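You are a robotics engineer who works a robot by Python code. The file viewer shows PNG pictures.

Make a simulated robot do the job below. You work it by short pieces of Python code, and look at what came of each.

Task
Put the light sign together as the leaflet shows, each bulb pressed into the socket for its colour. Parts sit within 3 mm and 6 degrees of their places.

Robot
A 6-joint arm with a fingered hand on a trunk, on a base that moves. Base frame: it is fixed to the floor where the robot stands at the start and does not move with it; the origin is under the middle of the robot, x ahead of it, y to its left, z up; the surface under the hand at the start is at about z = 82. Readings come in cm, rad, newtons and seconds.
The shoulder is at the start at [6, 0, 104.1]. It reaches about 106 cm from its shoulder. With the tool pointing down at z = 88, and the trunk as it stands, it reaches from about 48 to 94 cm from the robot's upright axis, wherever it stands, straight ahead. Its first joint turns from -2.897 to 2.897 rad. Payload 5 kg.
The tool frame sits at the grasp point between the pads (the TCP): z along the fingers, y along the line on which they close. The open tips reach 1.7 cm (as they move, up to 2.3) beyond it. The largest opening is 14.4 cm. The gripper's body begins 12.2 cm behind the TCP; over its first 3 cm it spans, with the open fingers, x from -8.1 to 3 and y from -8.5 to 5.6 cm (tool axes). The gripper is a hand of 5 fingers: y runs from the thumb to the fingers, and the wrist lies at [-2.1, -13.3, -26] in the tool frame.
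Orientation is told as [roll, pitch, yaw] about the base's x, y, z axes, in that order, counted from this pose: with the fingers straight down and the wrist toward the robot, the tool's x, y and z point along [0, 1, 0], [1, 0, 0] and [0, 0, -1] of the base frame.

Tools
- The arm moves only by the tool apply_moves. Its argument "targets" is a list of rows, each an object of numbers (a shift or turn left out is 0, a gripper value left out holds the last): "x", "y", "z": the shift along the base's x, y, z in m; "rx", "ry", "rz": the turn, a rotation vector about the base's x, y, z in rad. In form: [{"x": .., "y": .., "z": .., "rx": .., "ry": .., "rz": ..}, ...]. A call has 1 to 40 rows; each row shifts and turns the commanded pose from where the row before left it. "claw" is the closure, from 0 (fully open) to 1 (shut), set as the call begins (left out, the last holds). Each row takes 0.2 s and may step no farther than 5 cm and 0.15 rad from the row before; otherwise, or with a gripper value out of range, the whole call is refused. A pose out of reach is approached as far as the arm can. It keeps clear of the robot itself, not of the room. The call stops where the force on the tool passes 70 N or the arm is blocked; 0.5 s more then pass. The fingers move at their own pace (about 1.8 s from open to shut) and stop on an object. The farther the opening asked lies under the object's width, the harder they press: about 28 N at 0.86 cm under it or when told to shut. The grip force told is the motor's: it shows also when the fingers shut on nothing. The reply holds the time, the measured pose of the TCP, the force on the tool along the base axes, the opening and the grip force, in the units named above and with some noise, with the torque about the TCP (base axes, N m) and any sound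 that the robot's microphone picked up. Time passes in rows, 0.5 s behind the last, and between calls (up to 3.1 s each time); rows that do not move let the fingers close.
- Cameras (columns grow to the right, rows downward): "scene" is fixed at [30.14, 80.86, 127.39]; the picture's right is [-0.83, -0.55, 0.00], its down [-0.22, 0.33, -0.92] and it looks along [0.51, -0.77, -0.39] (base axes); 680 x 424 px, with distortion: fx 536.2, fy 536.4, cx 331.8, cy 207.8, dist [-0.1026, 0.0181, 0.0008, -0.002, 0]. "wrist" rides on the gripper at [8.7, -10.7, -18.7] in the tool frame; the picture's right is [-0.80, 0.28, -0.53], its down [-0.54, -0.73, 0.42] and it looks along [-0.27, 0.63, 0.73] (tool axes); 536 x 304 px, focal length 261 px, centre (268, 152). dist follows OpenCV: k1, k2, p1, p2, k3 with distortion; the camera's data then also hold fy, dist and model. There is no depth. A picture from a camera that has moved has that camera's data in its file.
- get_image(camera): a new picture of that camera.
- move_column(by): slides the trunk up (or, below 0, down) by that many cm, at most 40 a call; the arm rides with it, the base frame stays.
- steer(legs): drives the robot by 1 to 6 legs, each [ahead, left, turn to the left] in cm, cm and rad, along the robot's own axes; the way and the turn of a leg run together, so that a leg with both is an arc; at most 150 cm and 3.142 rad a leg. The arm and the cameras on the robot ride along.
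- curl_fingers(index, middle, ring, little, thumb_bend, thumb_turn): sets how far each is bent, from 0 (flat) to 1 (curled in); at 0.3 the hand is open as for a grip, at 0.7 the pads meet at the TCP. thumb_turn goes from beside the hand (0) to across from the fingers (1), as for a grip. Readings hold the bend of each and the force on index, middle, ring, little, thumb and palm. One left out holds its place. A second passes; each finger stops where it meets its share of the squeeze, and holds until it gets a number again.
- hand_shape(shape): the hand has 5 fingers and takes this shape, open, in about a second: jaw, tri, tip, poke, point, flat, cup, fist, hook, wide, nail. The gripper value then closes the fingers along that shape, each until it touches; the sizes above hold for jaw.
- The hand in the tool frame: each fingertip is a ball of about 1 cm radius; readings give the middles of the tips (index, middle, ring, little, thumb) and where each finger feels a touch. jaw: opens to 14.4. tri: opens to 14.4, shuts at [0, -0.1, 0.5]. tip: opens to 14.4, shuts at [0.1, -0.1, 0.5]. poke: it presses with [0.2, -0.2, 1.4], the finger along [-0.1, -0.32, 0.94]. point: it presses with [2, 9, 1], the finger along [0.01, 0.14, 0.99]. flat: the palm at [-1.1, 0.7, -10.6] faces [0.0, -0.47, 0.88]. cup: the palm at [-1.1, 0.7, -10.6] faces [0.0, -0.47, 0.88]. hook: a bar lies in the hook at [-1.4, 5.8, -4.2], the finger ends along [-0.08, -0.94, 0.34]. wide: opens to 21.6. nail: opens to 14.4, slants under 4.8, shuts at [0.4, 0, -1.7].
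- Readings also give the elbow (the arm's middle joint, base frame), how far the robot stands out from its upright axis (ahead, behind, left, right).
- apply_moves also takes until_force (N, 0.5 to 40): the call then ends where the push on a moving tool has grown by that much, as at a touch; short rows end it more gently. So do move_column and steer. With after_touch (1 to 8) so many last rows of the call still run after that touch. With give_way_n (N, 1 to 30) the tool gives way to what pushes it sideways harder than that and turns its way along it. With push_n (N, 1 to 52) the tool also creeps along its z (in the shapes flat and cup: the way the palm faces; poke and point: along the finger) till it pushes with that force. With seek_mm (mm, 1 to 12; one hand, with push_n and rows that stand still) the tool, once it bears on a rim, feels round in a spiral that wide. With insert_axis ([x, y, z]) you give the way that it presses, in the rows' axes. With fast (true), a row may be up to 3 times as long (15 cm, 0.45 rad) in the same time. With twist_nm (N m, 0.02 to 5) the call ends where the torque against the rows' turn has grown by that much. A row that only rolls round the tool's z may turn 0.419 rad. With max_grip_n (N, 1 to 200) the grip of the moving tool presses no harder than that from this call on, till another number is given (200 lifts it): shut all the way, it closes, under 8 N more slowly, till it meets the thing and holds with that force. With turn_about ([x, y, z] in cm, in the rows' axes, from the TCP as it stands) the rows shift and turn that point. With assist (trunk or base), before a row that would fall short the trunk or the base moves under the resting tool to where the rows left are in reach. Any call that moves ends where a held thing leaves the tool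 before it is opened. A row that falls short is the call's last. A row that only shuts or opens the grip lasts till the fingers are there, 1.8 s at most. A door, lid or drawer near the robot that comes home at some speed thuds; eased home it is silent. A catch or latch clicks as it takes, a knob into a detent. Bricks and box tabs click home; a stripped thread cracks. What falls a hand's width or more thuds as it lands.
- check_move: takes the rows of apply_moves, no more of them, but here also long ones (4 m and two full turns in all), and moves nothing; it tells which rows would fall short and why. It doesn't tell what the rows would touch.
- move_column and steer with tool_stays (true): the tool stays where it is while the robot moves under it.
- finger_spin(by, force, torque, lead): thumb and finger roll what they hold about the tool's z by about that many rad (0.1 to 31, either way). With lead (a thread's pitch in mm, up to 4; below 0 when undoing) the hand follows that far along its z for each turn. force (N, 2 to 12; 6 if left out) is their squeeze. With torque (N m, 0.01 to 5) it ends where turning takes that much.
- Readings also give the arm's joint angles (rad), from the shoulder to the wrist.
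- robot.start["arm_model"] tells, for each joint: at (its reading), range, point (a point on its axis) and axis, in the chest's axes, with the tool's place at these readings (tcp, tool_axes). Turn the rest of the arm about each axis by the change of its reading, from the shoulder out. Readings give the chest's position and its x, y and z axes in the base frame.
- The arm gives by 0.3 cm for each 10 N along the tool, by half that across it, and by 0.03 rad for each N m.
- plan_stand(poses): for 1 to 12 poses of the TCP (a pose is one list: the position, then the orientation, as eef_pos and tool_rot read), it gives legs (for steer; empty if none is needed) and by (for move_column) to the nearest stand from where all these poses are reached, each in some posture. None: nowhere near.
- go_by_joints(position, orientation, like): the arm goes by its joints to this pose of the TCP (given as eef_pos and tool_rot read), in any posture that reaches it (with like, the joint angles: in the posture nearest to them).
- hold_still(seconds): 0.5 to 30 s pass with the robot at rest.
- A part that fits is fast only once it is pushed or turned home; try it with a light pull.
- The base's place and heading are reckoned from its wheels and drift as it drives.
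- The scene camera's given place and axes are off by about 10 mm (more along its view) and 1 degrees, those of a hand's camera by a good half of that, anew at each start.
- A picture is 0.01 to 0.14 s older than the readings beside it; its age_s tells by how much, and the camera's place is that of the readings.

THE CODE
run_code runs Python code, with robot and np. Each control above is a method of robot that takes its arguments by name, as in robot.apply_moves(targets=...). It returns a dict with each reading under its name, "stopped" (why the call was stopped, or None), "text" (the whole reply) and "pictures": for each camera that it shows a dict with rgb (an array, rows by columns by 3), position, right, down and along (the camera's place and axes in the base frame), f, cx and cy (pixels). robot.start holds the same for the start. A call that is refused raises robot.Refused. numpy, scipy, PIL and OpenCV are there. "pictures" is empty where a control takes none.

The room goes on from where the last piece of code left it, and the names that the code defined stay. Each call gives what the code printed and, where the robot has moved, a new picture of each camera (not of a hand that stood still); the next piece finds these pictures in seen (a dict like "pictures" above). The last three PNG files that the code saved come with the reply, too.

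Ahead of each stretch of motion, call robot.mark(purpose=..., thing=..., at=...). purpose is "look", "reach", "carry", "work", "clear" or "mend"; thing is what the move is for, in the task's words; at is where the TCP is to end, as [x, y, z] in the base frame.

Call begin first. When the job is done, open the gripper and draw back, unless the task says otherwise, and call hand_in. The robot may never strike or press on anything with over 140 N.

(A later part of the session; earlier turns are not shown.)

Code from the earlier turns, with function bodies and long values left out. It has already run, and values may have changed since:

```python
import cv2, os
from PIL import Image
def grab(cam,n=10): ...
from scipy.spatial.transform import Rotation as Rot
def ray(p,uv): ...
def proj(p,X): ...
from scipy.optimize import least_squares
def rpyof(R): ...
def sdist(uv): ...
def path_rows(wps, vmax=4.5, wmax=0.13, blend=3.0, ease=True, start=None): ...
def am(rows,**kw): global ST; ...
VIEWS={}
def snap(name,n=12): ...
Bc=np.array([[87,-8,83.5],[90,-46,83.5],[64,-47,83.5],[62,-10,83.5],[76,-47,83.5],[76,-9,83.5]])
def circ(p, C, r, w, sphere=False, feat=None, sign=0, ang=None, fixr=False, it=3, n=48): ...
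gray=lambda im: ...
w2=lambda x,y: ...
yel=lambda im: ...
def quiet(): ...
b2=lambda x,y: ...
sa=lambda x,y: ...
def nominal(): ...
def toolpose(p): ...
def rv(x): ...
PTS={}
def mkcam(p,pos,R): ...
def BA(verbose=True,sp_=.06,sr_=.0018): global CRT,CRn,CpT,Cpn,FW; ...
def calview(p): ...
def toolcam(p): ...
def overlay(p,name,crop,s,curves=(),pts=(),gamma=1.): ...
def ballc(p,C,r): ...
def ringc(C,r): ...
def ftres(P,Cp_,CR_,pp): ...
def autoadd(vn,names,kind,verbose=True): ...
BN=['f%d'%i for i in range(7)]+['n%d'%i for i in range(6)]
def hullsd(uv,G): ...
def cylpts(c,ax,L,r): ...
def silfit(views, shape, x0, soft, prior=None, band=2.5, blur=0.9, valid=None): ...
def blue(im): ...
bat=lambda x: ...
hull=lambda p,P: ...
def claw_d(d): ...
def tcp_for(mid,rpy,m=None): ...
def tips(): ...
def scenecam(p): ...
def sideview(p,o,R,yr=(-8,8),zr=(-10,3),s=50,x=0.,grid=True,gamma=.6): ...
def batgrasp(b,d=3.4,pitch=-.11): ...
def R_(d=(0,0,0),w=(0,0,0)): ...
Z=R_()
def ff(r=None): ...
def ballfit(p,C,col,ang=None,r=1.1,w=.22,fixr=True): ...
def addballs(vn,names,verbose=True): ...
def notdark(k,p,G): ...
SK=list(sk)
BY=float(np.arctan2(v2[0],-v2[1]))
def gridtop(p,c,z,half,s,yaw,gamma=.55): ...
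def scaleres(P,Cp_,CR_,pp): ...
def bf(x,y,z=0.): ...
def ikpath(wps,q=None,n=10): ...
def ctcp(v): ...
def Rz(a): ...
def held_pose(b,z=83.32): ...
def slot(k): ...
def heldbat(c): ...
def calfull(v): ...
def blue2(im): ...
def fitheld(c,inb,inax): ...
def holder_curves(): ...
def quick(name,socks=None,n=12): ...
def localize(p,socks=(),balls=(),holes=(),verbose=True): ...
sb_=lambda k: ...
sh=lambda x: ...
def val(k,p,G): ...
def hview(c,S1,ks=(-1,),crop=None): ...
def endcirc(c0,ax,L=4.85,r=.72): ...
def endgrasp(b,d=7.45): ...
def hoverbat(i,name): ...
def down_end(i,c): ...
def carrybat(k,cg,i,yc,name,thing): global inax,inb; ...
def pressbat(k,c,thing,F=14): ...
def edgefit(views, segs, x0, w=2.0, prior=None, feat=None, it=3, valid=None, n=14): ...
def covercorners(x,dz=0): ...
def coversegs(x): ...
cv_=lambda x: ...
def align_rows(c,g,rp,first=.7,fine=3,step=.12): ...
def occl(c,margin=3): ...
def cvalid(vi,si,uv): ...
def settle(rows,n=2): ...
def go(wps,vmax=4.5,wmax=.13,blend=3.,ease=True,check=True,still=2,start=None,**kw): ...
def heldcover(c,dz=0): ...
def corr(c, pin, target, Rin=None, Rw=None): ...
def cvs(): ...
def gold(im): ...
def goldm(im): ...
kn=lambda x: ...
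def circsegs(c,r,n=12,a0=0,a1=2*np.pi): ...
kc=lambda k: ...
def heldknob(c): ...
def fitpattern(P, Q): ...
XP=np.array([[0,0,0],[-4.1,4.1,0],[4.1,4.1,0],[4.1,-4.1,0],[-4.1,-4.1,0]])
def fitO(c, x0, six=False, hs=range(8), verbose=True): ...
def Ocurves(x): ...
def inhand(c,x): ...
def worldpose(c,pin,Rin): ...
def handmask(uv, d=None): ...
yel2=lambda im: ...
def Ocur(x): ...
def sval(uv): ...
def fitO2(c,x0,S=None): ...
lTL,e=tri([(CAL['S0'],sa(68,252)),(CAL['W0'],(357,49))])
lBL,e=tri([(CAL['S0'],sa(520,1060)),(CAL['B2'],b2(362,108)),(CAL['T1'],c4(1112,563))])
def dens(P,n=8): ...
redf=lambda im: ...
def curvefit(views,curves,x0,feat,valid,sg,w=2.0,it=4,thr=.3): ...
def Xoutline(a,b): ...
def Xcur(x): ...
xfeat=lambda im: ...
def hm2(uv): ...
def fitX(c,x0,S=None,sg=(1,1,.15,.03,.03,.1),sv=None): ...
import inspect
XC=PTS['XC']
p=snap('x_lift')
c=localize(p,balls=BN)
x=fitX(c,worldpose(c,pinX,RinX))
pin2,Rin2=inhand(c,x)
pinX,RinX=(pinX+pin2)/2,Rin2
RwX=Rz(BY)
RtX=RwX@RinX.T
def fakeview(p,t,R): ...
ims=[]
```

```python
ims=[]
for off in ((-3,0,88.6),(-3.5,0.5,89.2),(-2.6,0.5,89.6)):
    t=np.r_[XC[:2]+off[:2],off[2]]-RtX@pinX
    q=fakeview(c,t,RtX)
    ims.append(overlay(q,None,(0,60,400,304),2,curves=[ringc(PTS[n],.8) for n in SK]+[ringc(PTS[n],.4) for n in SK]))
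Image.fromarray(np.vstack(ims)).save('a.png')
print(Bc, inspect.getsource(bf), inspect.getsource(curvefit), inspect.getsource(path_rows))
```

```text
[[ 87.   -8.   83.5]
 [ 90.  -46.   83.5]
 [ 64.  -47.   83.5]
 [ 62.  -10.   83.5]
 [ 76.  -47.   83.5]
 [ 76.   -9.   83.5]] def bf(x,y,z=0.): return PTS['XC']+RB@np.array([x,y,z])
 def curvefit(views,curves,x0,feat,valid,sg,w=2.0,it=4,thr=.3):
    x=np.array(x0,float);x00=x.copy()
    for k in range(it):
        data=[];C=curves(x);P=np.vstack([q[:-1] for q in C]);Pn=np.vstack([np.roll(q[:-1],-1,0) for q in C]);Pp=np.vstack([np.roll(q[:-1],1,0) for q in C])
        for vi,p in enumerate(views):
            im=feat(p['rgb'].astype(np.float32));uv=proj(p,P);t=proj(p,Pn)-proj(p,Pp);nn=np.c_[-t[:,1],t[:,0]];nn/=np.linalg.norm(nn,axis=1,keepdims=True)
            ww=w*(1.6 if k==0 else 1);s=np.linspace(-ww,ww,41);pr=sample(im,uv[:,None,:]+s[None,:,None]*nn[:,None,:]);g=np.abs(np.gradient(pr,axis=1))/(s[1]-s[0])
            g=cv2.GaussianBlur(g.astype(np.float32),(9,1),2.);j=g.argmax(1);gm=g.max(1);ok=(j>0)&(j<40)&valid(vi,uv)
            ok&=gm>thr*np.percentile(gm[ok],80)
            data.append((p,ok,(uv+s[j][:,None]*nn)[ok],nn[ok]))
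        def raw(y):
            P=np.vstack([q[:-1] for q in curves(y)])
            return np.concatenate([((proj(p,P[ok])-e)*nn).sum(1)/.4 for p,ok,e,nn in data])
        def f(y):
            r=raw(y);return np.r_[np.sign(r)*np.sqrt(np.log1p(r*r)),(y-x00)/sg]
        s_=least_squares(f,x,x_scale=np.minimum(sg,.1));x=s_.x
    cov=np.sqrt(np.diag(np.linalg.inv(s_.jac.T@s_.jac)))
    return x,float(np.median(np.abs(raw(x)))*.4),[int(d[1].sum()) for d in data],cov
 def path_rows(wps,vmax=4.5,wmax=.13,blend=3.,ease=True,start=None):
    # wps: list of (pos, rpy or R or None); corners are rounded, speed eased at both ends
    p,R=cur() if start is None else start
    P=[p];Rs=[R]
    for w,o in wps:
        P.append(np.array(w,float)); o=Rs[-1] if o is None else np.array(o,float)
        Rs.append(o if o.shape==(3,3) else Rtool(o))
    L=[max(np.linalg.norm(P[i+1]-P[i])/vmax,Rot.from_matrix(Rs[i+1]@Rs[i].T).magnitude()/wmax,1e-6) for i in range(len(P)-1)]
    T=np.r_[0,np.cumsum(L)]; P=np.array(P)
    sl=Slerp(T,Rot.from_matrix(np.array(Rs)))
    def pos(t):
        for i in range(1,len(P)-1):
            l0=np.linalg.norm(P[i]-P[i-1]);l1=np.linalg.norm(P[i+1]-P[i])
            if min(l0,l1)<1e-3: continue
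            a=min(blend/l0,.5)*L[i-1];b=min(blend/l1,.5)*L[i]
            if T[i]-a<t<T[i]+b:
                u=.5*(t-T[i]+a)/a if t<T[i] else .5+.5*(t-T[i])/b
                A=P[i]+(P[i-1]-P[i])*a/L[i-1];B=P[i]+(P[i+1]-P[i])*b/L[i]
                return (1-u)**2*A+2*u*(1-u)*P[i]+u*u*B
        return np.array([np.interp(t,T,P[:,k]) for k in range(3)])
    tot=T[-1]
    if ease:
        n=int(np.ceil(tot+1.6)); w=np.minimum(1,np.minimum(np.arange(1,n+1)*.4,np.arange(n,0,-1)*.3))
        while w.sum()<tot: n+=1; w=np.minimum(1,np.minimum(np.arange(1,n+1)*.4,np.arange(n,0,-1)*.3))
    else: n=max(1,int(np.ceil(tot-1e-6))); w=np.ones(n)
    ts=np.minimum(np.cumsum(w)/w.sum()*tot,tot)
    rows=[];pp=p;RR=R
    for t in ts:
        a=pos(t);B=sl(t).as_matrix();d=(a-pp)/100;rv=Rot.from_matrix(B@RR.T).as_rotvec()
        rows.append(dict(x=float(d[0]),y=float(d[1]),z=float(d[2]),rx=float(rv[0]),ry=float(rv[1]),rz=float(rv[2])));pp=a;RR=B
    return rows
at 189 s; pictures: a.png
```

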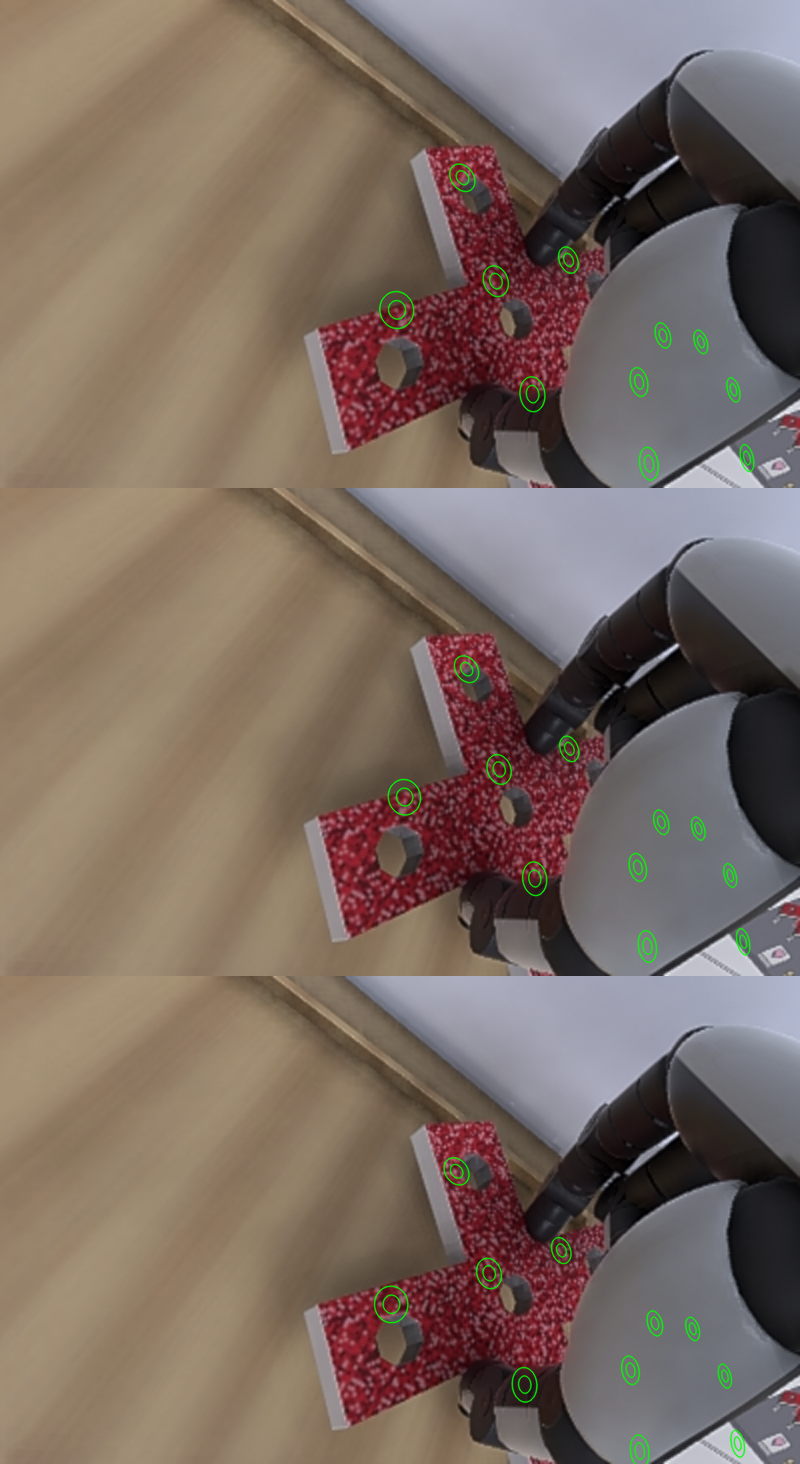

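```python
ims=[]
for off in ((0,0,91.5),(0,-1,90.6),(-2,-1.2,90.6)):
    t=np.r_[XC[:2]+off[:2],off[2]]-RtX@pinX
    q=fakeview(c,t,RtX)
    ims.append(overlay(q,None,(0,60,400,304),2,curves=[ringc(PTS[n],.8) for n in SK]+[ringc(PTS[n],.4) for n in SK]))
Image.fromarray(np.vstack(ims)).save('a.png')
```

```text
at 189 s; pictures: a.png
```

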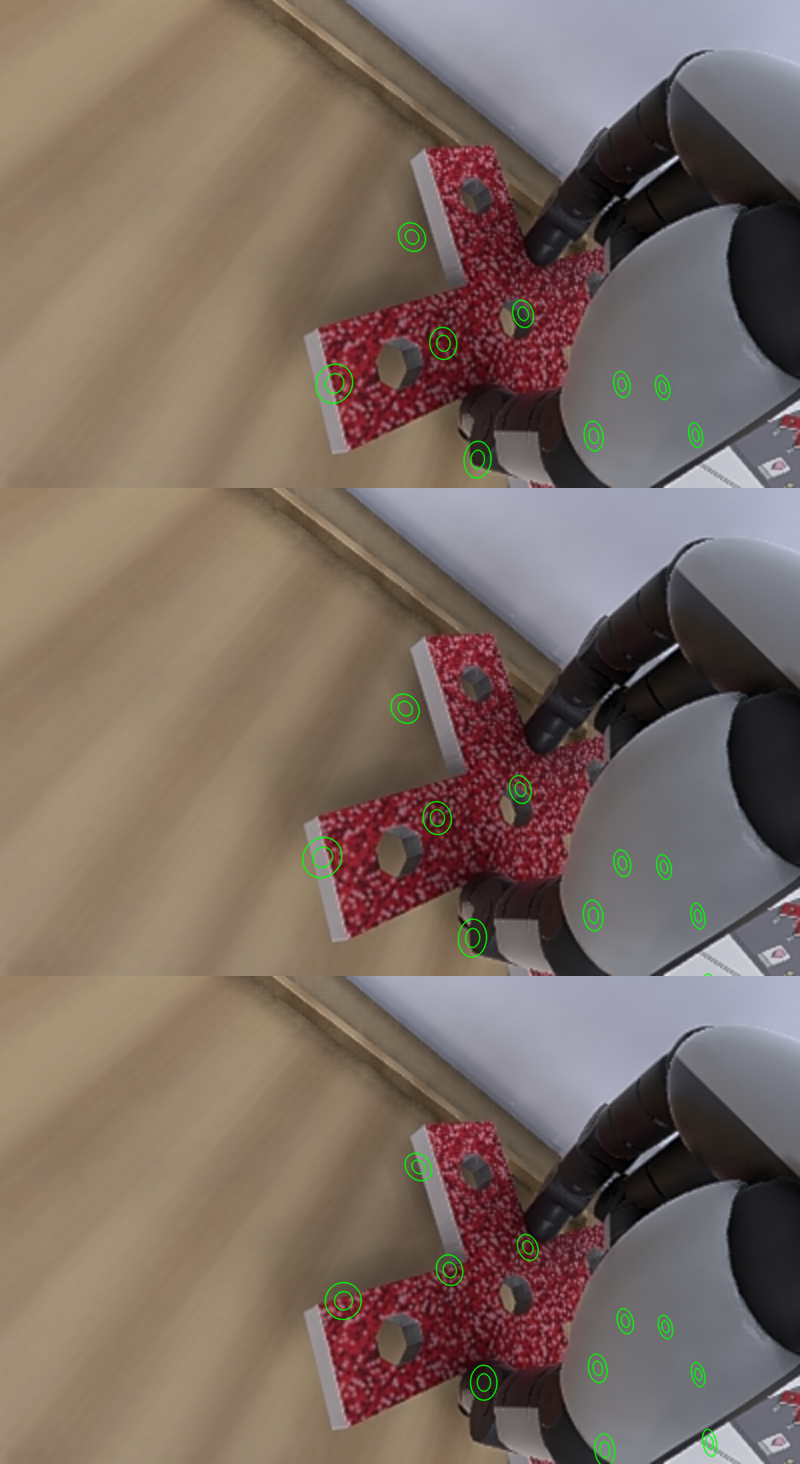

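```python
t=np.r_[XC[:2],90.6]-RtX@pinX
r=go([((81.0,14.5,91.3),None),(t,RtX)],vmax=3.6,blend=7); ff()
p=snap('x_hov'); c=localize(p,socks=['XNW']); x=fitX(c,worldpose(c,pinX,RinX))
pin2,Rin2=inhand(c,x); print(pinX,pin2,Rot.from_matrix(RinX.T@Rin2).as_rotvec()*57.3)
overlay(c,'a.png',(0,0,400,304),3,curves=Xcur(x)+[ringc(PTS[n],.8) for n in SK[:5]]+[ringc(PTS[n],.4) for n in SK[:5]]);
```

```text
{'t': 193.3, 'eef_pos': [77.54, -16.67, 91.04], 'tool_rot': [-0.136, -0.032, 0.017], 'wrist_force': [-0.6, -0.3, -0.6], 'wrist_torque': [-0.02, 0.0, 0.0], 'grip_width': 5.77, 'finger_force': 13.9, 'stopped': None}
{'bend': [0.54, 1.0, 1.0, 1.0, 0.54, 1.0], 'finger forces': [14.4, 0.1, 0.1, 0.1, 14.2, 0.1], 'fingertips': [[-0.06, 3.72, 0.57], [-1.15, -0.45, -8.33], [-3.48, -0.62, -9.33], [-5.22, -0.79, -10.1], [-0.02, -4.2, 0.37]], 'touch': [[0.07, 3.27, 0.63], None, None, None, [0.03, -3.71, 0.39]]}
EXTRA ['mean force: [-0.19, -0.39, -0.5]', 'touch: [[0.07, 3.27, 0.63], -, -, -, [0.03, -3.71, 0.39]]']
loc n=1 d [ 0.04 -0.03  0.04] [-0.02 -0.33 -0.25] rms 0.05 tcp [ 77.61 -16.75  91.05]
X [ 77.51 -16.77  90.53] [ 0.01 -0.2   0.97] e 0.28 [133] [0.02 0.02 0.04] [0.24 0.25 0.11]
[ 0.03 -0.14  0.5 ] [ 0.04 -0.12  0.51] [ 0.03  0.04 -0.23]
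at 193 s; pictures: scene, wrist, a.png
```

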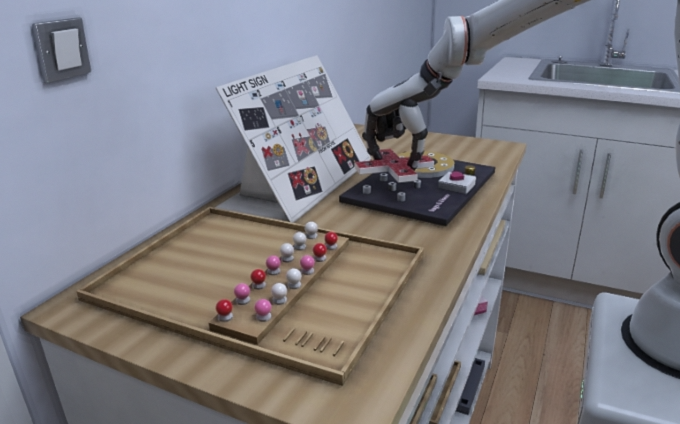

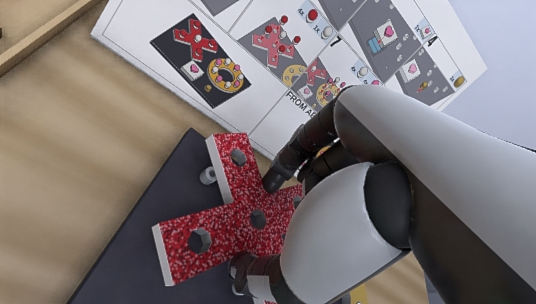

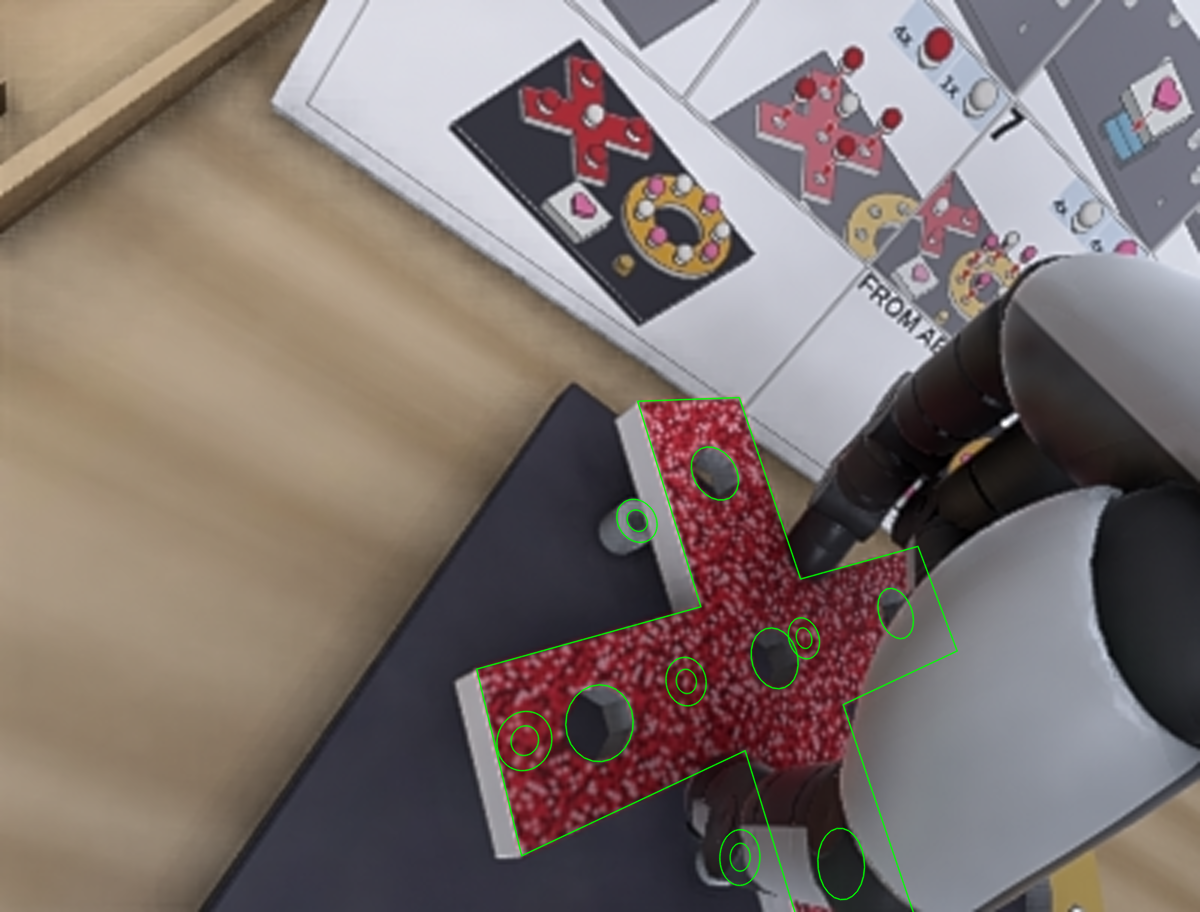

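```python
cH=c
pinX,RinX=(pinX+pin2)/2,Rin2
d,w=corr(c,pinX,np.r_[XC[:2],87.2],RinX,RwX); print(d,w)
rows=[R_([d[0]*a,d[1]*a,d[2]*b],w*a) for a,b in ((.4,.15),(.4,.3),(.2,.3),(0,.17),(0,.08))]+[Z]*2
r=am(rows); ff()
p=snap('x_hov2'); c=calview(p); x=fitX(c,worldpose(c,pinX,RinX))
print(c['tcp'],XC)
overlay(c,'a.png',(130,110,330,304),5,curves=[ringc(PTS[n],.8) for n in SK[:5]]+[ringc(PTS[n],.4) for n in SK[:5]],gamma=.7);
```

```text
[ 0.39 -0.1  -3.34] [-0.    0.    0.01]
{'t': 194.8, 'eef_pos': [78.21, -16.83, 87.7], 'tool_rot': [-0.137, -0.034, 0.025], 'wrist_force': [-0.3, -0.1, -0.9], 'wrist_torque': [-0.03, -0.03, -0.03], 'grip_width': 5.77, 'finger_force': 13.7, 'stopped': None}
{'bend': [0.54, 1.0, 1.0, 1.0, 0.54, 1.0], 'finger forces': [14.5, 0.0, 0.0, 0.1, 14.4, 0.1], 'fingertips': [[-0.06, 3.72, 0.57], [-1.15, -0.45, -8.33], [-3.48, -0.62, -9.33], [-5.22, -0.79, -10.1], [-0.02, -4.2, 0.37]], 'touch': [[0.03, 3.25, 0.62], None, None, None, [-0.01, -3.62, 0.28]]}
EXTRA ['mean force: [-0.52, 0.17, -0.5]', 'touch: [[0.03, 3.25, 0.62], -, -, -, [-0.01, -3.62, 0.28]]']
X [ 78.13 -16.78  87.22] [-0.17 -0.27  1.57] e 0.29 [134] [0.02 0.02 0.04] [0.24 0.26 0.11]
[ 78.24 -16.75  87.69] [ 77.89 -16.88  85.42]
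at 195 s; pictures: scene, wrist, a.png
```

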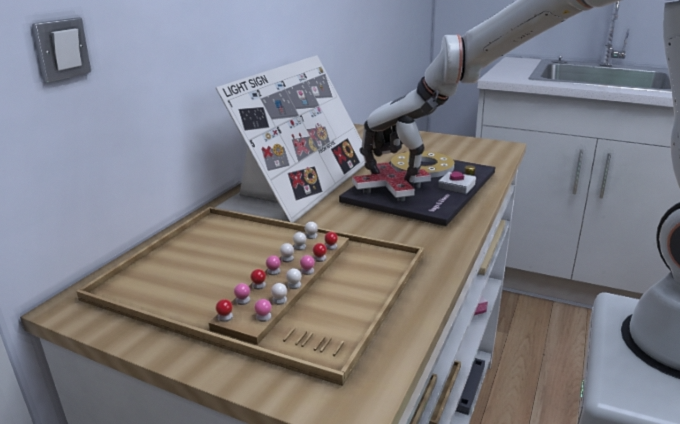

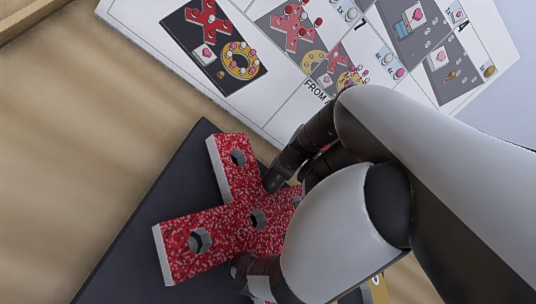

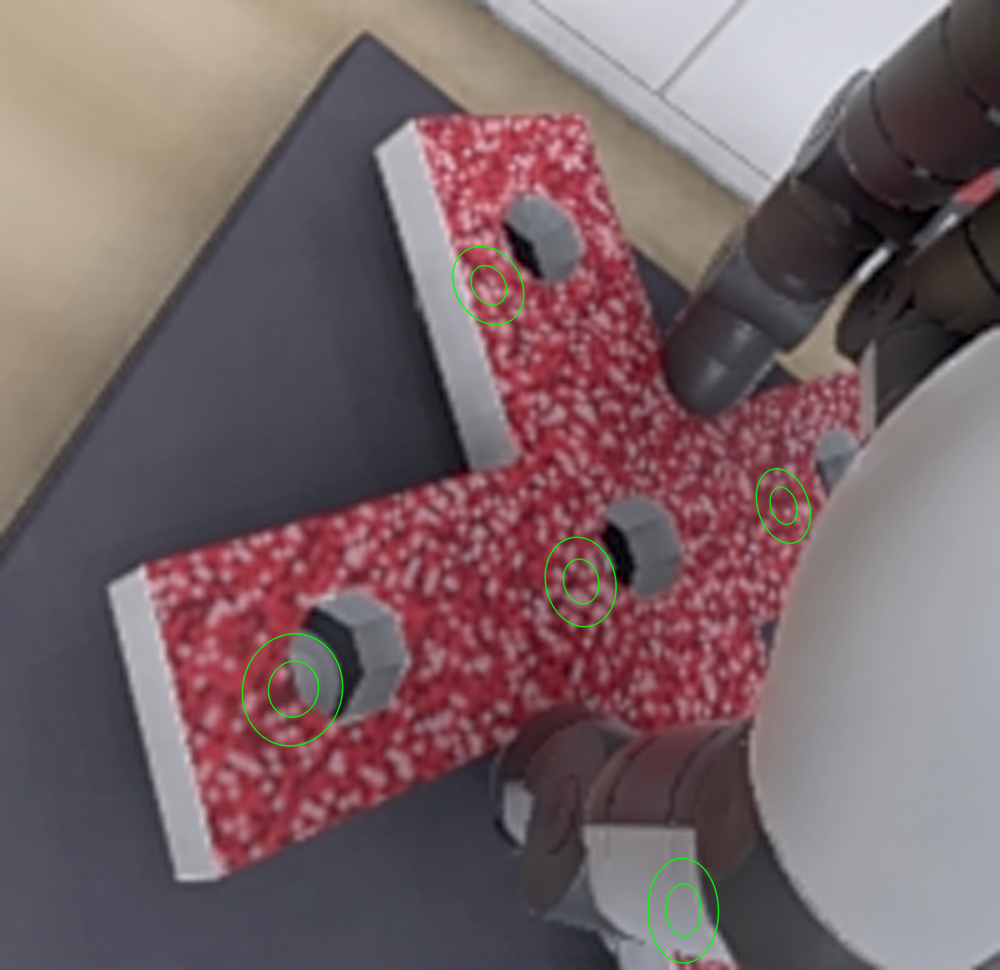

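```python
LP=np.array([PTS[k] for k in('lTR','aNW','aNE','aSE','aSW')]+[lBL,lTL] if 'lBL' in globals() else [PTS[k] for k in('lTR','aNW','aNE','aSE','aSW')]+[[88.7,5.5,82.9],[103.6,7.4,108.4]])
L0=LP.mean(0);Ln=np.linalg.svd(LP-L0)[2][2];print(Ln,(LP-L0)@Ln)
def onplane(p,uv,P0,n):
    v=ray(p,uv);o=np.array(p['position'],float);return o+v*(((P0-o)@n)/(v@n))[:,None]
Lu=np.cross([0,0,1.],Ln);Lu/=np.linalg.norm(Lu);Lv=np.cross(Ln,Lu)
def leafmatch(a,b):
    ga=cv2.cvtColor(a['rgb'].astype(np.uint8),cv2.COLOR_RGB2GRAY);gb=cv2.cvtColor(b['rgb'].astype(np.uint8),cv2.COLOR_RGB2GRAY)
    u=cv2.goodFeaturesToTrack(ga,400,.02,6).reshape(-1,2)
    P=onplane(a,u,L0,Ln);ub=proj(b,P)
    ok=(P[:,2]>84.5)&(P[:,2]<107)&(P[:,1]<4.5)&(P[:,1]>-33)&(sdist(u)>10)&(sdist(ub)>10)&(u[:,1]<118)&(ub[:,1]<118)&(ub.min(1)>9)&(u.min(1)>9)&(ub[:,0]<526)
    H,_=cv2.findHomography(ub[ok],u[ok]);wb=cv2.warpPerspective(gb,H,ga.shape[::-1],flags=cv2.INTER_CUBIC)
    wb=np.clip((wb.astype(float)-wb[10:100,150:300].mean())*ga[10:100,150:300].std()/wb[10:100,150:300].std()+ga[10:100,150:300].mean(),0,255).astype(np.uint8)
    u2,st,er=cv2.calcOpticalFlowPyrLK(ga,wb,u[ok].astype(np.float32),None,winSize=(13,13),maxLevel=1)
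    k=st.ravel()>0
    return u[ok][k],cv2.perspectiveTransform(u2[k].reshape(-1,1,2).astype(float),np.linalg.inv(H)).reshape(-1,2)
def mkv(c,x):
    t=c['tcp']+x[:3];R=rv(x[3:])@c['Rt'];q=mkcam(c,t+R@CpT,R@CRT);q['tcp'],q['Rt']=t,R;return q
for nm in ('board1','board2','oq','ou'):
    cc=calview(VIEWS[nm]) if 'tcp' in VIEWS[nm] else None
    if cc is None: continue
    o=[]
    for n in SK[:5]:
        uv=proj(cc,PTS[n])
        if 15<uv[0]<520 and 15<uv[1]<290 and sdist(uv)[0]>10:
            v=PTS[n]-cc['position'];a0=np.arctan2(v[1],v[0])
            C,_,_=circ(cc,PTS[n],.4,.22,feat=gray,sign=1)
            C2,r_,e=circ(cc,C,.75,.2,feat=gray,sign=-1,ang=a0+np.linspace(-1.5,1.5,30)); o.append((n,np.round(r_,3),np.round(C2-C,2),np.round(e,3)))
    print(nm,o)
ua,ub=leafmatch(cH,c);print(len(ua))
P=onplane(cH,ua,L0,Ln)
s=least_squares(lambda y:np.r_[y[:3]/.1,y[3:]/.002,((proj(mkv(c,y),P)-ub)/.3).ravel()],np.zeros(6),x_scale=[.06]*3+[.002]*3,loss='soft_l1')
c2=mkv(c,s.x);print(s.x[:3],s.x[3:]*1000,np.median(np.abs(proj(c2,P)-ub)),worldpose(c2,pinX,RinX))
overlay(c2,'a.png',(175,215,235,270),14,curves=[ringc(PTS[n],.8) for n in SK[:5]]+[ringc(PTS[n],.4) for n in SK[:5]],gamma=.7);
```

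```text
[ 0.86  0.1  -0.5 ] [-0.1   0.1  -0.08  0.13 -0.01 -0.13  0.09]
board1 [('XNW', np.float64(0.806), array([ 0.01, -0.  ,  0.  ]), np.float64(0.008)), ('XNE', np.float64(0.822), array([-0.01, -0.  ,  0.  ]), np.float64(0.008)), ('XC', np.float64(0.81), array([-0., -0.,  0.]), np.float64(0.009)), ('XSW', np.float64(0.811), array([-0.01, -0.01,  0.  ]), np.float64(0.002)), ('XSE', np.float64(0.813), array([-0.01, -0.01,  0.  ]), np.float64(0.008))]
board2 [('XNW', np.float64(0.82), array([ 0.02, -0.02,  0.  ]), np.float64(0.009)), ('XC', np.float64(0.819), array([ 0.  , -0.01,  0.  ]), np.float64(0.007)), ('XSW', np.float64(0.808), array([0., 0., 0.]), np.float64(0.011)), ('XSE', np.float64(0.815), array([0.01, 0.01, 0.  ]), np.float64(0.01))]
oq [('XNE', np.float64(0.805), array([-0.01,  0.01,  0.  ]), np.float64(0.001)), ('XC', np.float64(0.798), array([0., 0., 0.]), np.float64(0.002))]
ou [('XNE', np.float64(0.803), array([0., 0., 0.]), np.float64(0.003)), ('XC', np.float64(0.798), array([0.01, 0.  , 0.  ]), np.float64(0.001))]
113
[-0.   -0.08 -0.05] [ 0.1  -0.3  -0.75] 0.19709770358676693 [ 78.13 -16.87  87.14  -0.    -0.     0.03]
at 195 s; pictures: a.png
```

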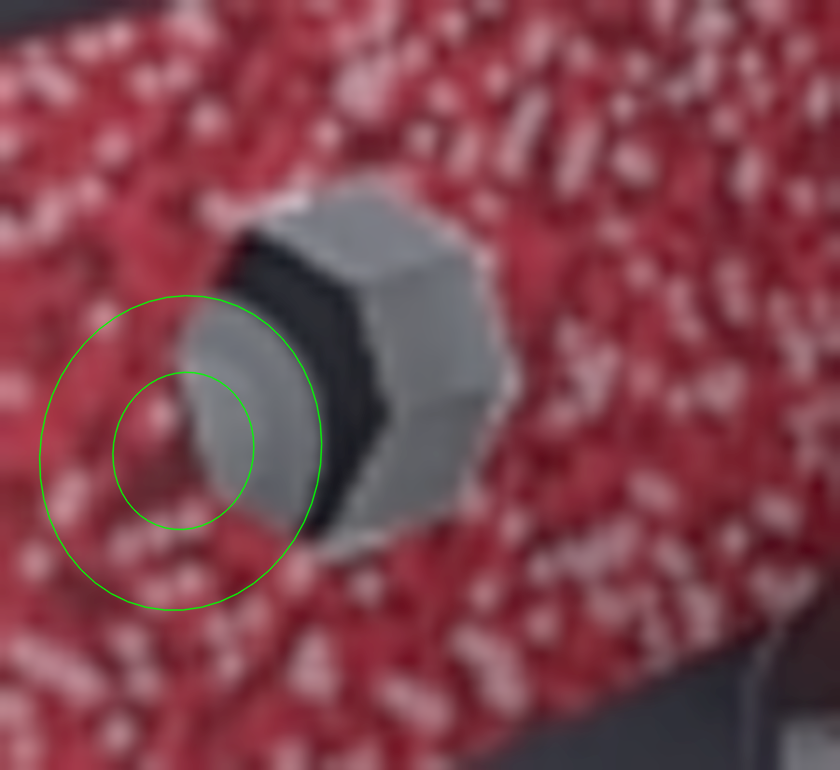

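```python
def reloc(ref,p):
    c=calview(p);ua,ub=leafmatch(ref,c);P=onplane(ref,ua,L0,Ln)
    s=least_squares(lambda y:np.r_[y[:3]/.1,y[3:]/.002,((proj(mkv(c,y),P)-ub)/.3).ravel()],np.zeros(6),x_scale=[.06]*3+[.002]*3,loss='soft_l1')
    q=mkv(c,s.x);print('reloc',len(ua),s.x[:3],s.x[3:]*1000,'%.2f'%np.median(np.abs(proj(q,P)-ub)));return q
cH2=c2
x=fitX(c2,worldpose(c2,pinX,RinX))
r=am([R_([-.12,0,-.12]),R_([-.12,0,-.12])]+[Z]*2); ff()
p=snap('x_hov3'); c=reloc(cH2,p); x=fitX(c,worldpose(c,pinX,RinX))
overlay(c,'a.png',(175,215,235,270),14,curves=[ringc(PTS[n],.8) for n in SK[:5]],gamma=.7);
```

```text
X [ 78.12 -16.86  87.17] [-0.16 -0.29  1.53] e 0.29 [134] [0.02 0.02 0.04] [0.24 0.26 0.11]
{'t': 195.7, 'eef_pos': [77.73, -16.76, 87.42], 'tool_rot': [-0.135, -0.034, 0.025], 'wrist_force': [0.1, -0.7, -0.6], 'wrist_torque': [-0.01, -0.04, 0.0], 'grip_width': 5.77, 'finger_force': 13.9, 'stopped': None}
{'bend': [0.54, 1.0, 1.0, 1.0, 0.54, 1.0], 'finger forces': [14.6, 0.1, 0.0, 0.0, 14.5, 0.0], 'fingertips': [[-0.06, 3.72, 0.57], [-1.15, -0.45, -8.33], [-3.48, -0.62, -9.33], [-5.22, -0.79, -10.1], [-0.02, -4.2, 0.37]], 'touch': [[-0.03, 3.16, 0.64], None, None, None, [-0.06, -3.58, 0.42]]}
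EXTRA ['mean force: [0.01, 0.03, -0.86]', 'touch: [[-0.03, 3.16, 0.64], -, -, -, [-0.06, -3.58, 0.42]]']
reloc 136 [ 0.14 -0.08  0.03] [ 0.45 -0.04 -1.09] 0.04
X [ 77.83 -16.87  86.98] [-0.14 -0.3   1.44] e 0.30 [134] [0.02 0.02 0.04] [0.25 0.26 0.1 ]
at 196 s; pictures: scene, wrist, a.png
```

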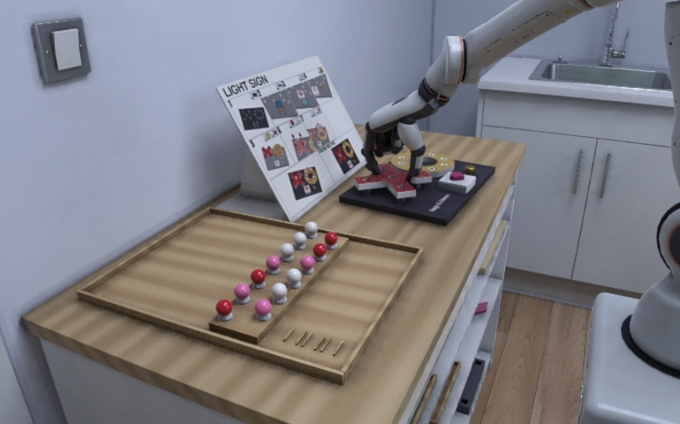

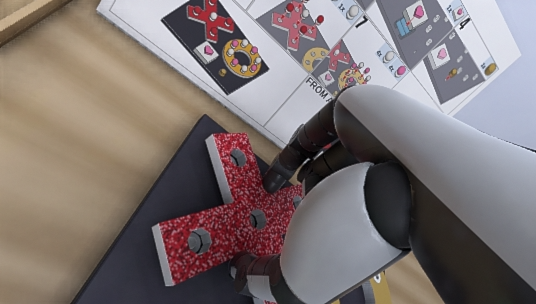

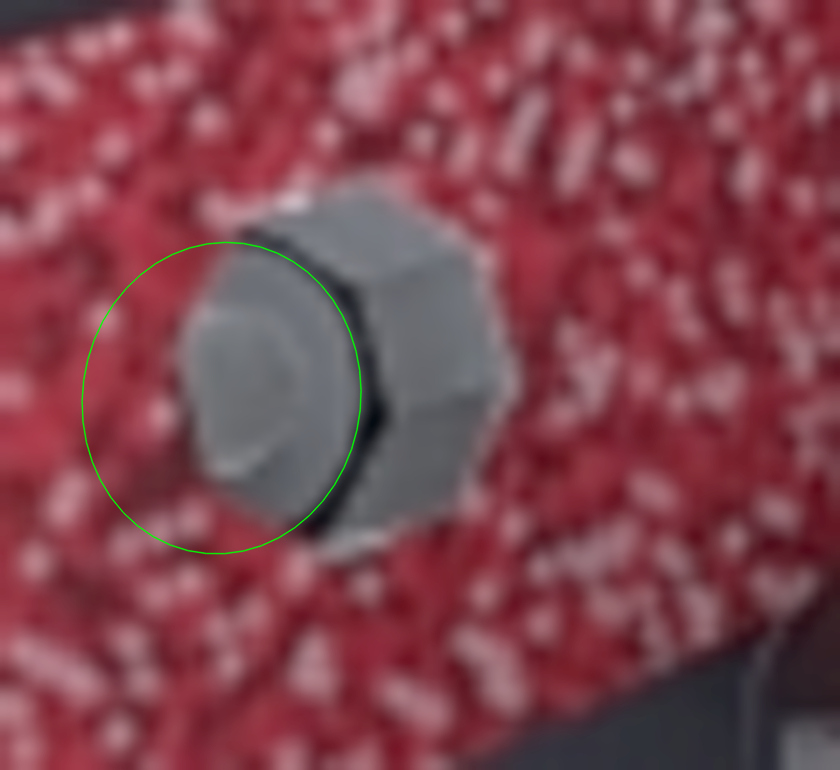

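```python
r=am([R_([.04,0,-.1])]+[R_([0,0,-.12])]*4+[R_([0,0,-.22])]*5+[R_([0,0,-.1])]*2,until_force=3.5); ff()
p=snap('x_dn'); c=reloc(cH2,p); x=fitX(c,worldpose(c,pinX,RinX))
overlay(c,'a.png',(130,110,330,304),5,curves=[ringc(PTS[n],.8) for n in SK[:5]],gamma=.7);
```

```text
{'t': 197.5, 'eef_pos': [77.91, -16.79, 87.02], 'tool_rot': [-0.137, -0.033, 0.025], 'wrist_force': [-1.0, 0.2, -0.6], 'wrist_torque': [0.01, -0.03, 0.0], 'grip_width': 5.77, 'finger_force': 14.2, 'stopped': "stopped in row 6: the force on the tool changed by as much as was asked; the commanded pose now lies on the row's line, as far along as the tool got"}
{'bend': [0.54, 1.0, 1.0, 1.0, 0.54, 1.0], 'finger forces': [15.1, 0.0, 0.0, 0.1, 15.4, 0.0], 'fingertips': [[-0.06, 3.72, 0.57], [-1.15, -0.45, -8.33], [-3.48, -0.62, -9.33], [-5.22, -0.79, -10.1], [-0.02, -4.2, 0.37]], 'touch': [[-0.04, 3.22, 0.61], None, None, None, [0.04, -3.64, 0.42]]}
EXTRA ['touch: [[-0.04, 3.22, 0.61], -, -, -, [0.04, -3.64, 0.42]]', "stopped in row 6: the force on the tool changed by as much as was asked; the commanded pose now lies on the row's line, as far along as the tool got"]
reloc 134 [ 0.07 -0.11  0.05] [ 0.76 -0.04 -0.8 ] 0.03
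X [ 77.89 -16.92  86.63] [-0.   -0.16  1.52] e 0.26 [133] [0.02 0.02 0.04] [0.24 0.25 0.1 ]
at 197 s; pictures: scene, wrist, a.png
```

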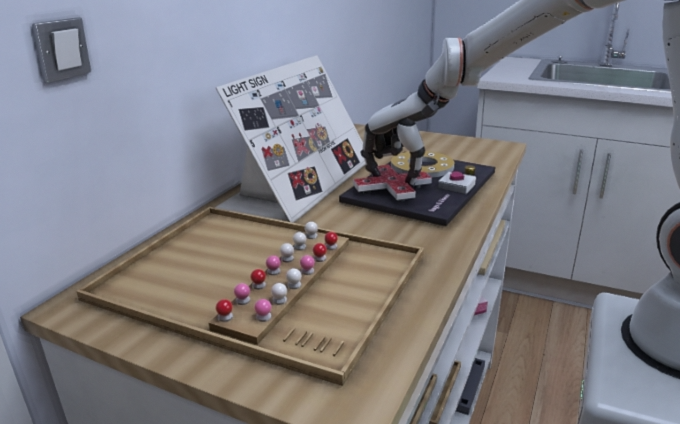

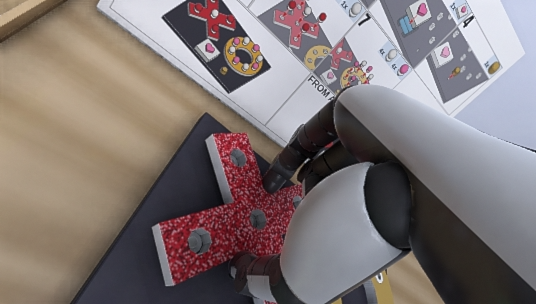

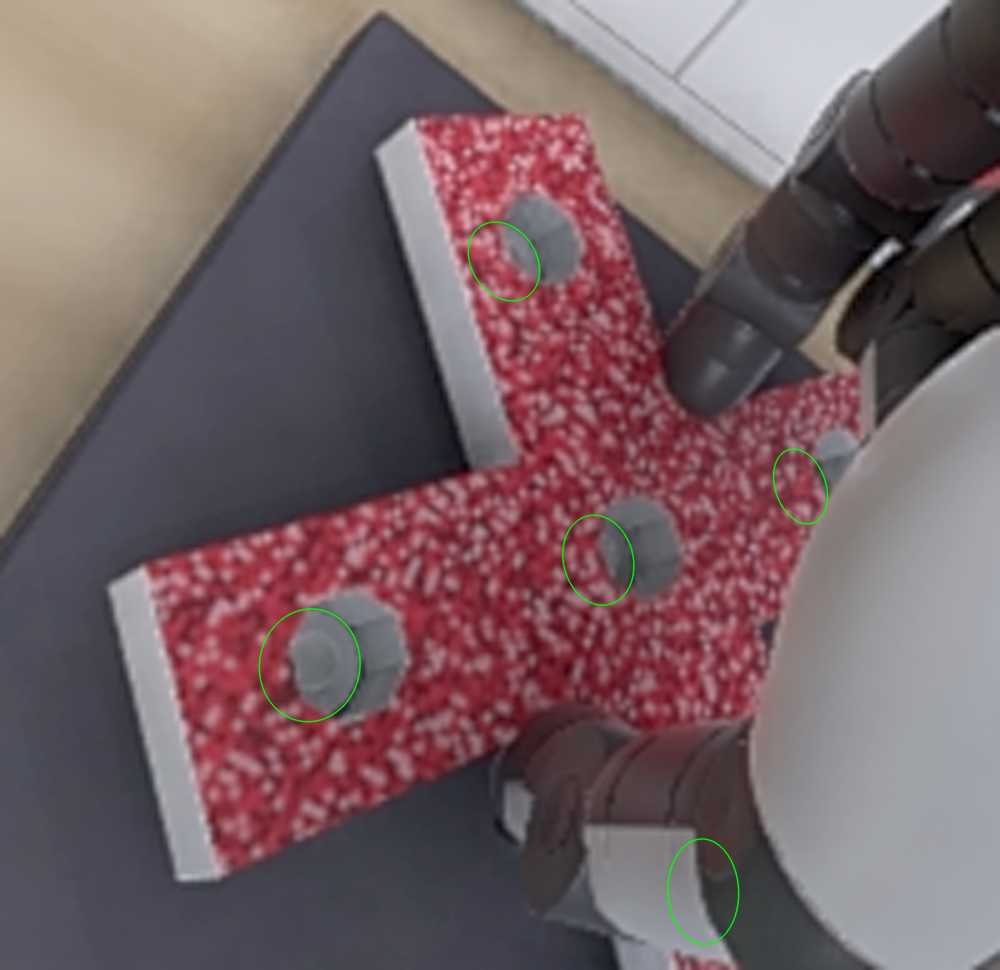

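```python
r=am([R_([0,.05,0])]+[R_([0,0,-.1])]*3+[R_([0,0,-.2])]*5+[R_([0,0,-.1])]*2,until_force=4); ff()
p=snap('x_dn2'); c=reloc(cH2,p); x=fitX(c,worldpose(c,pinX,RinX))
overlay(c,'a.png',(130,110,330,304),5,curves=[ringc(PTS[n],.8) for n in SK[:5]],gamma=.7);
```

```text
{'t': 199.1, 'eef_pos': [78.07, -16.81, 87.04], 'tool_rot': [-0.135, -0.034, 0.025], 'wrist_force': [0.1, 0.3, -0.8], 'wrist_torque': [0.01, -0.05, 0.03], 'grip_width': 5.77, 'finger_force': 13.8, 'stopped': "stopped in row 6: the force on the tool changed by as much as was asked; the commanded pose now lies on the row's line, as far along as the tool got"}
{'bend': [0.54, 1.0, 1.0, 1.0, 0.54, 1.0], 'finger forces': [15.7, 0.0, 0.0, 0.0, 15.6, 0.1], 'fingertips': [[-0.06, 3.72, 0.57], [-1.15, -0.45, -8.33], [-3.48, -0.62, -9.33], [-5.22, -0.79, -10.1], [-0.02, -4.2, 0.37]], 'touch': [[0.02, 3.21, 0.58], None, None, None, [0.0, -3.62, 0.37]]}
EXTRA ['touch: [[0.02, 3.21, 0.58], -, -, -, [0.0, -3.62, 0.37]]', "stopped in row 6: the force on the tool changed by as much as was asked; the commanded pose now lies on the row's line, as far along as the tool got"]
reloc 134 [-0.02 -0.06  0.03] [ 0.59  0.07 -0.96] 0.03
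X [ 77.9  -16.91  86.56] [ 0.17 -0.15  1.34] e 0.30 [134] [0.02 0.02 0.04] [0.25 0.24 0.1 ]
at 199 s; pictures: scene, wrist, a.png
```

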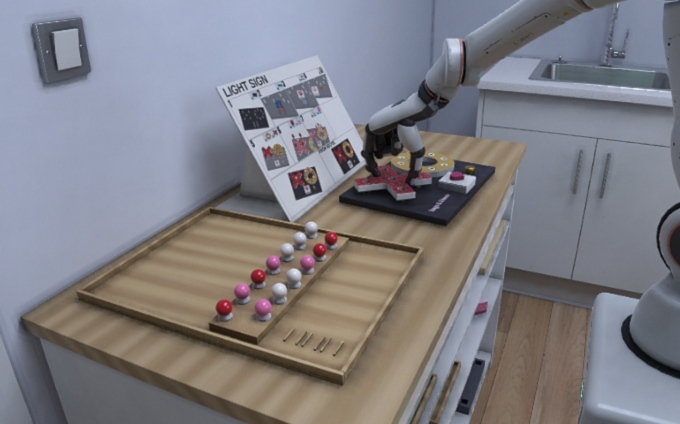

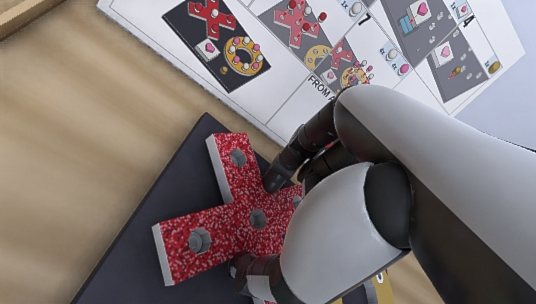

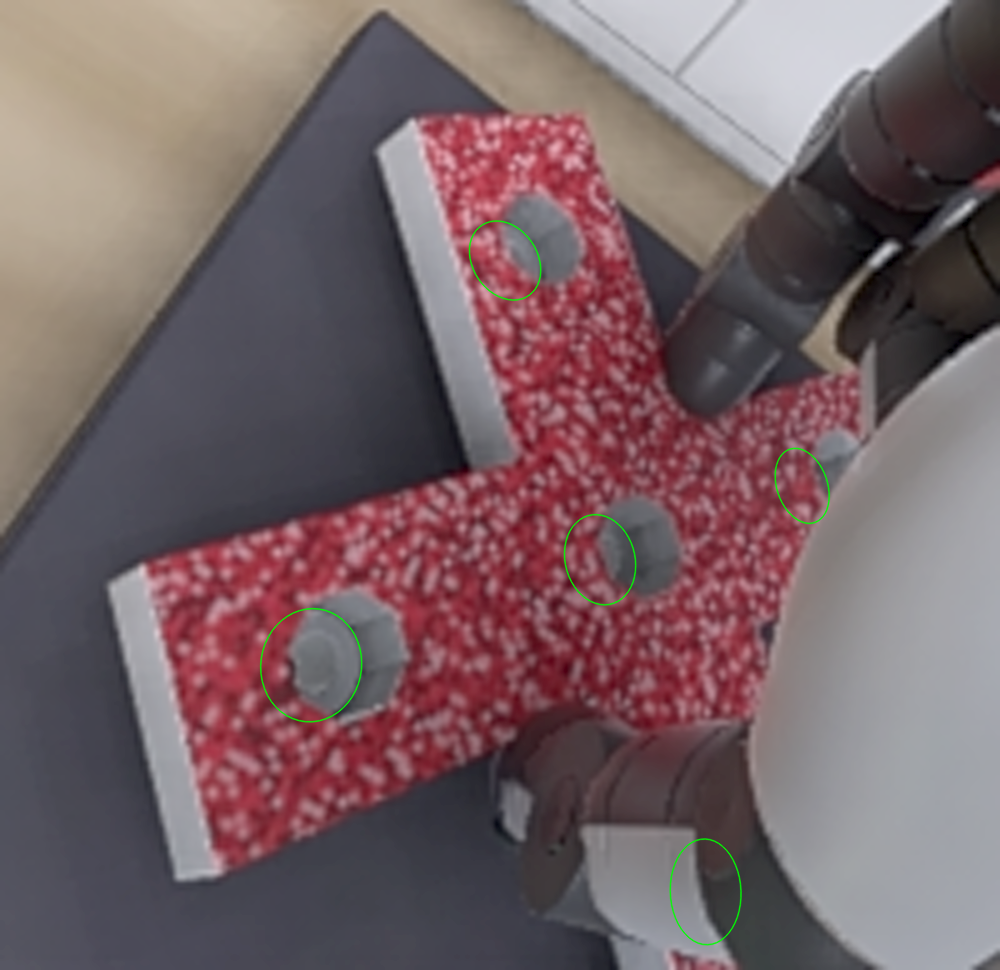

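```python
def octa(x,P,z,rin=.87,a0=np.pi/8):
    a=a0+np.arange(9)*np.pi/4;R=rv(x[3:6]);r=rin/np.cos(np.pi/8)
    return x[:3]+(np.array(P)+np.c_[r*np.cos(a),r*np.sin(a),z*np.ones(9)])@R.T
p=snap('x_dn2',30); c=reloc(cH2,p); x=fitX(c,worldpose(c,pinX,RinX))
ims=[]
for n in ('XSW','XC','XNW'):
    u=np.round(proj(c,PTS[n]+[0,0,.7])).astype(int);cr=(u[0]-17,u[1]-17,u[0]+17,u[1]+17)
    a=overlay(c,None,cr,12,gamma=.8)
    b=overlay(c,None,cr,12,curves=[ringc(PTS[n],.8)]+[octa(x,P,z) for P in XP for z in (0,-1.35)],gamma=.8)
    ims.append(np.vstack([a,b]))
Image.fromarray(np.hstack(ims)).save('a.png')
S=grab('scene',20);sc=scenecam(S)
overlay(sc,'b.png',(340,130,460,220),9,curves=[Xcur(x)[0],Xcur(x)[0]-[0,0,1.35]]);print(XP)
```

```text
reloc 134 [-0.02 -0.06  0.03] [ 0.58  0.06 -0.97] 0.03
X [ 77.9  -16.91  86.55] [ 0.25 -0.15  1.33] e 0.29 [135] [0.02 0.02 0.03] [0.25 0.23 0.1 ]
[[ 0.   0.   0. ]
 [-4.1  4.1  0. ]
 [ 4.1  4.1  0. ]
 [ 4.1 -4.1  0. ]
 [-4.1 -4.1  0. ]]
at 199 s; pictures: a.png, b.png
```

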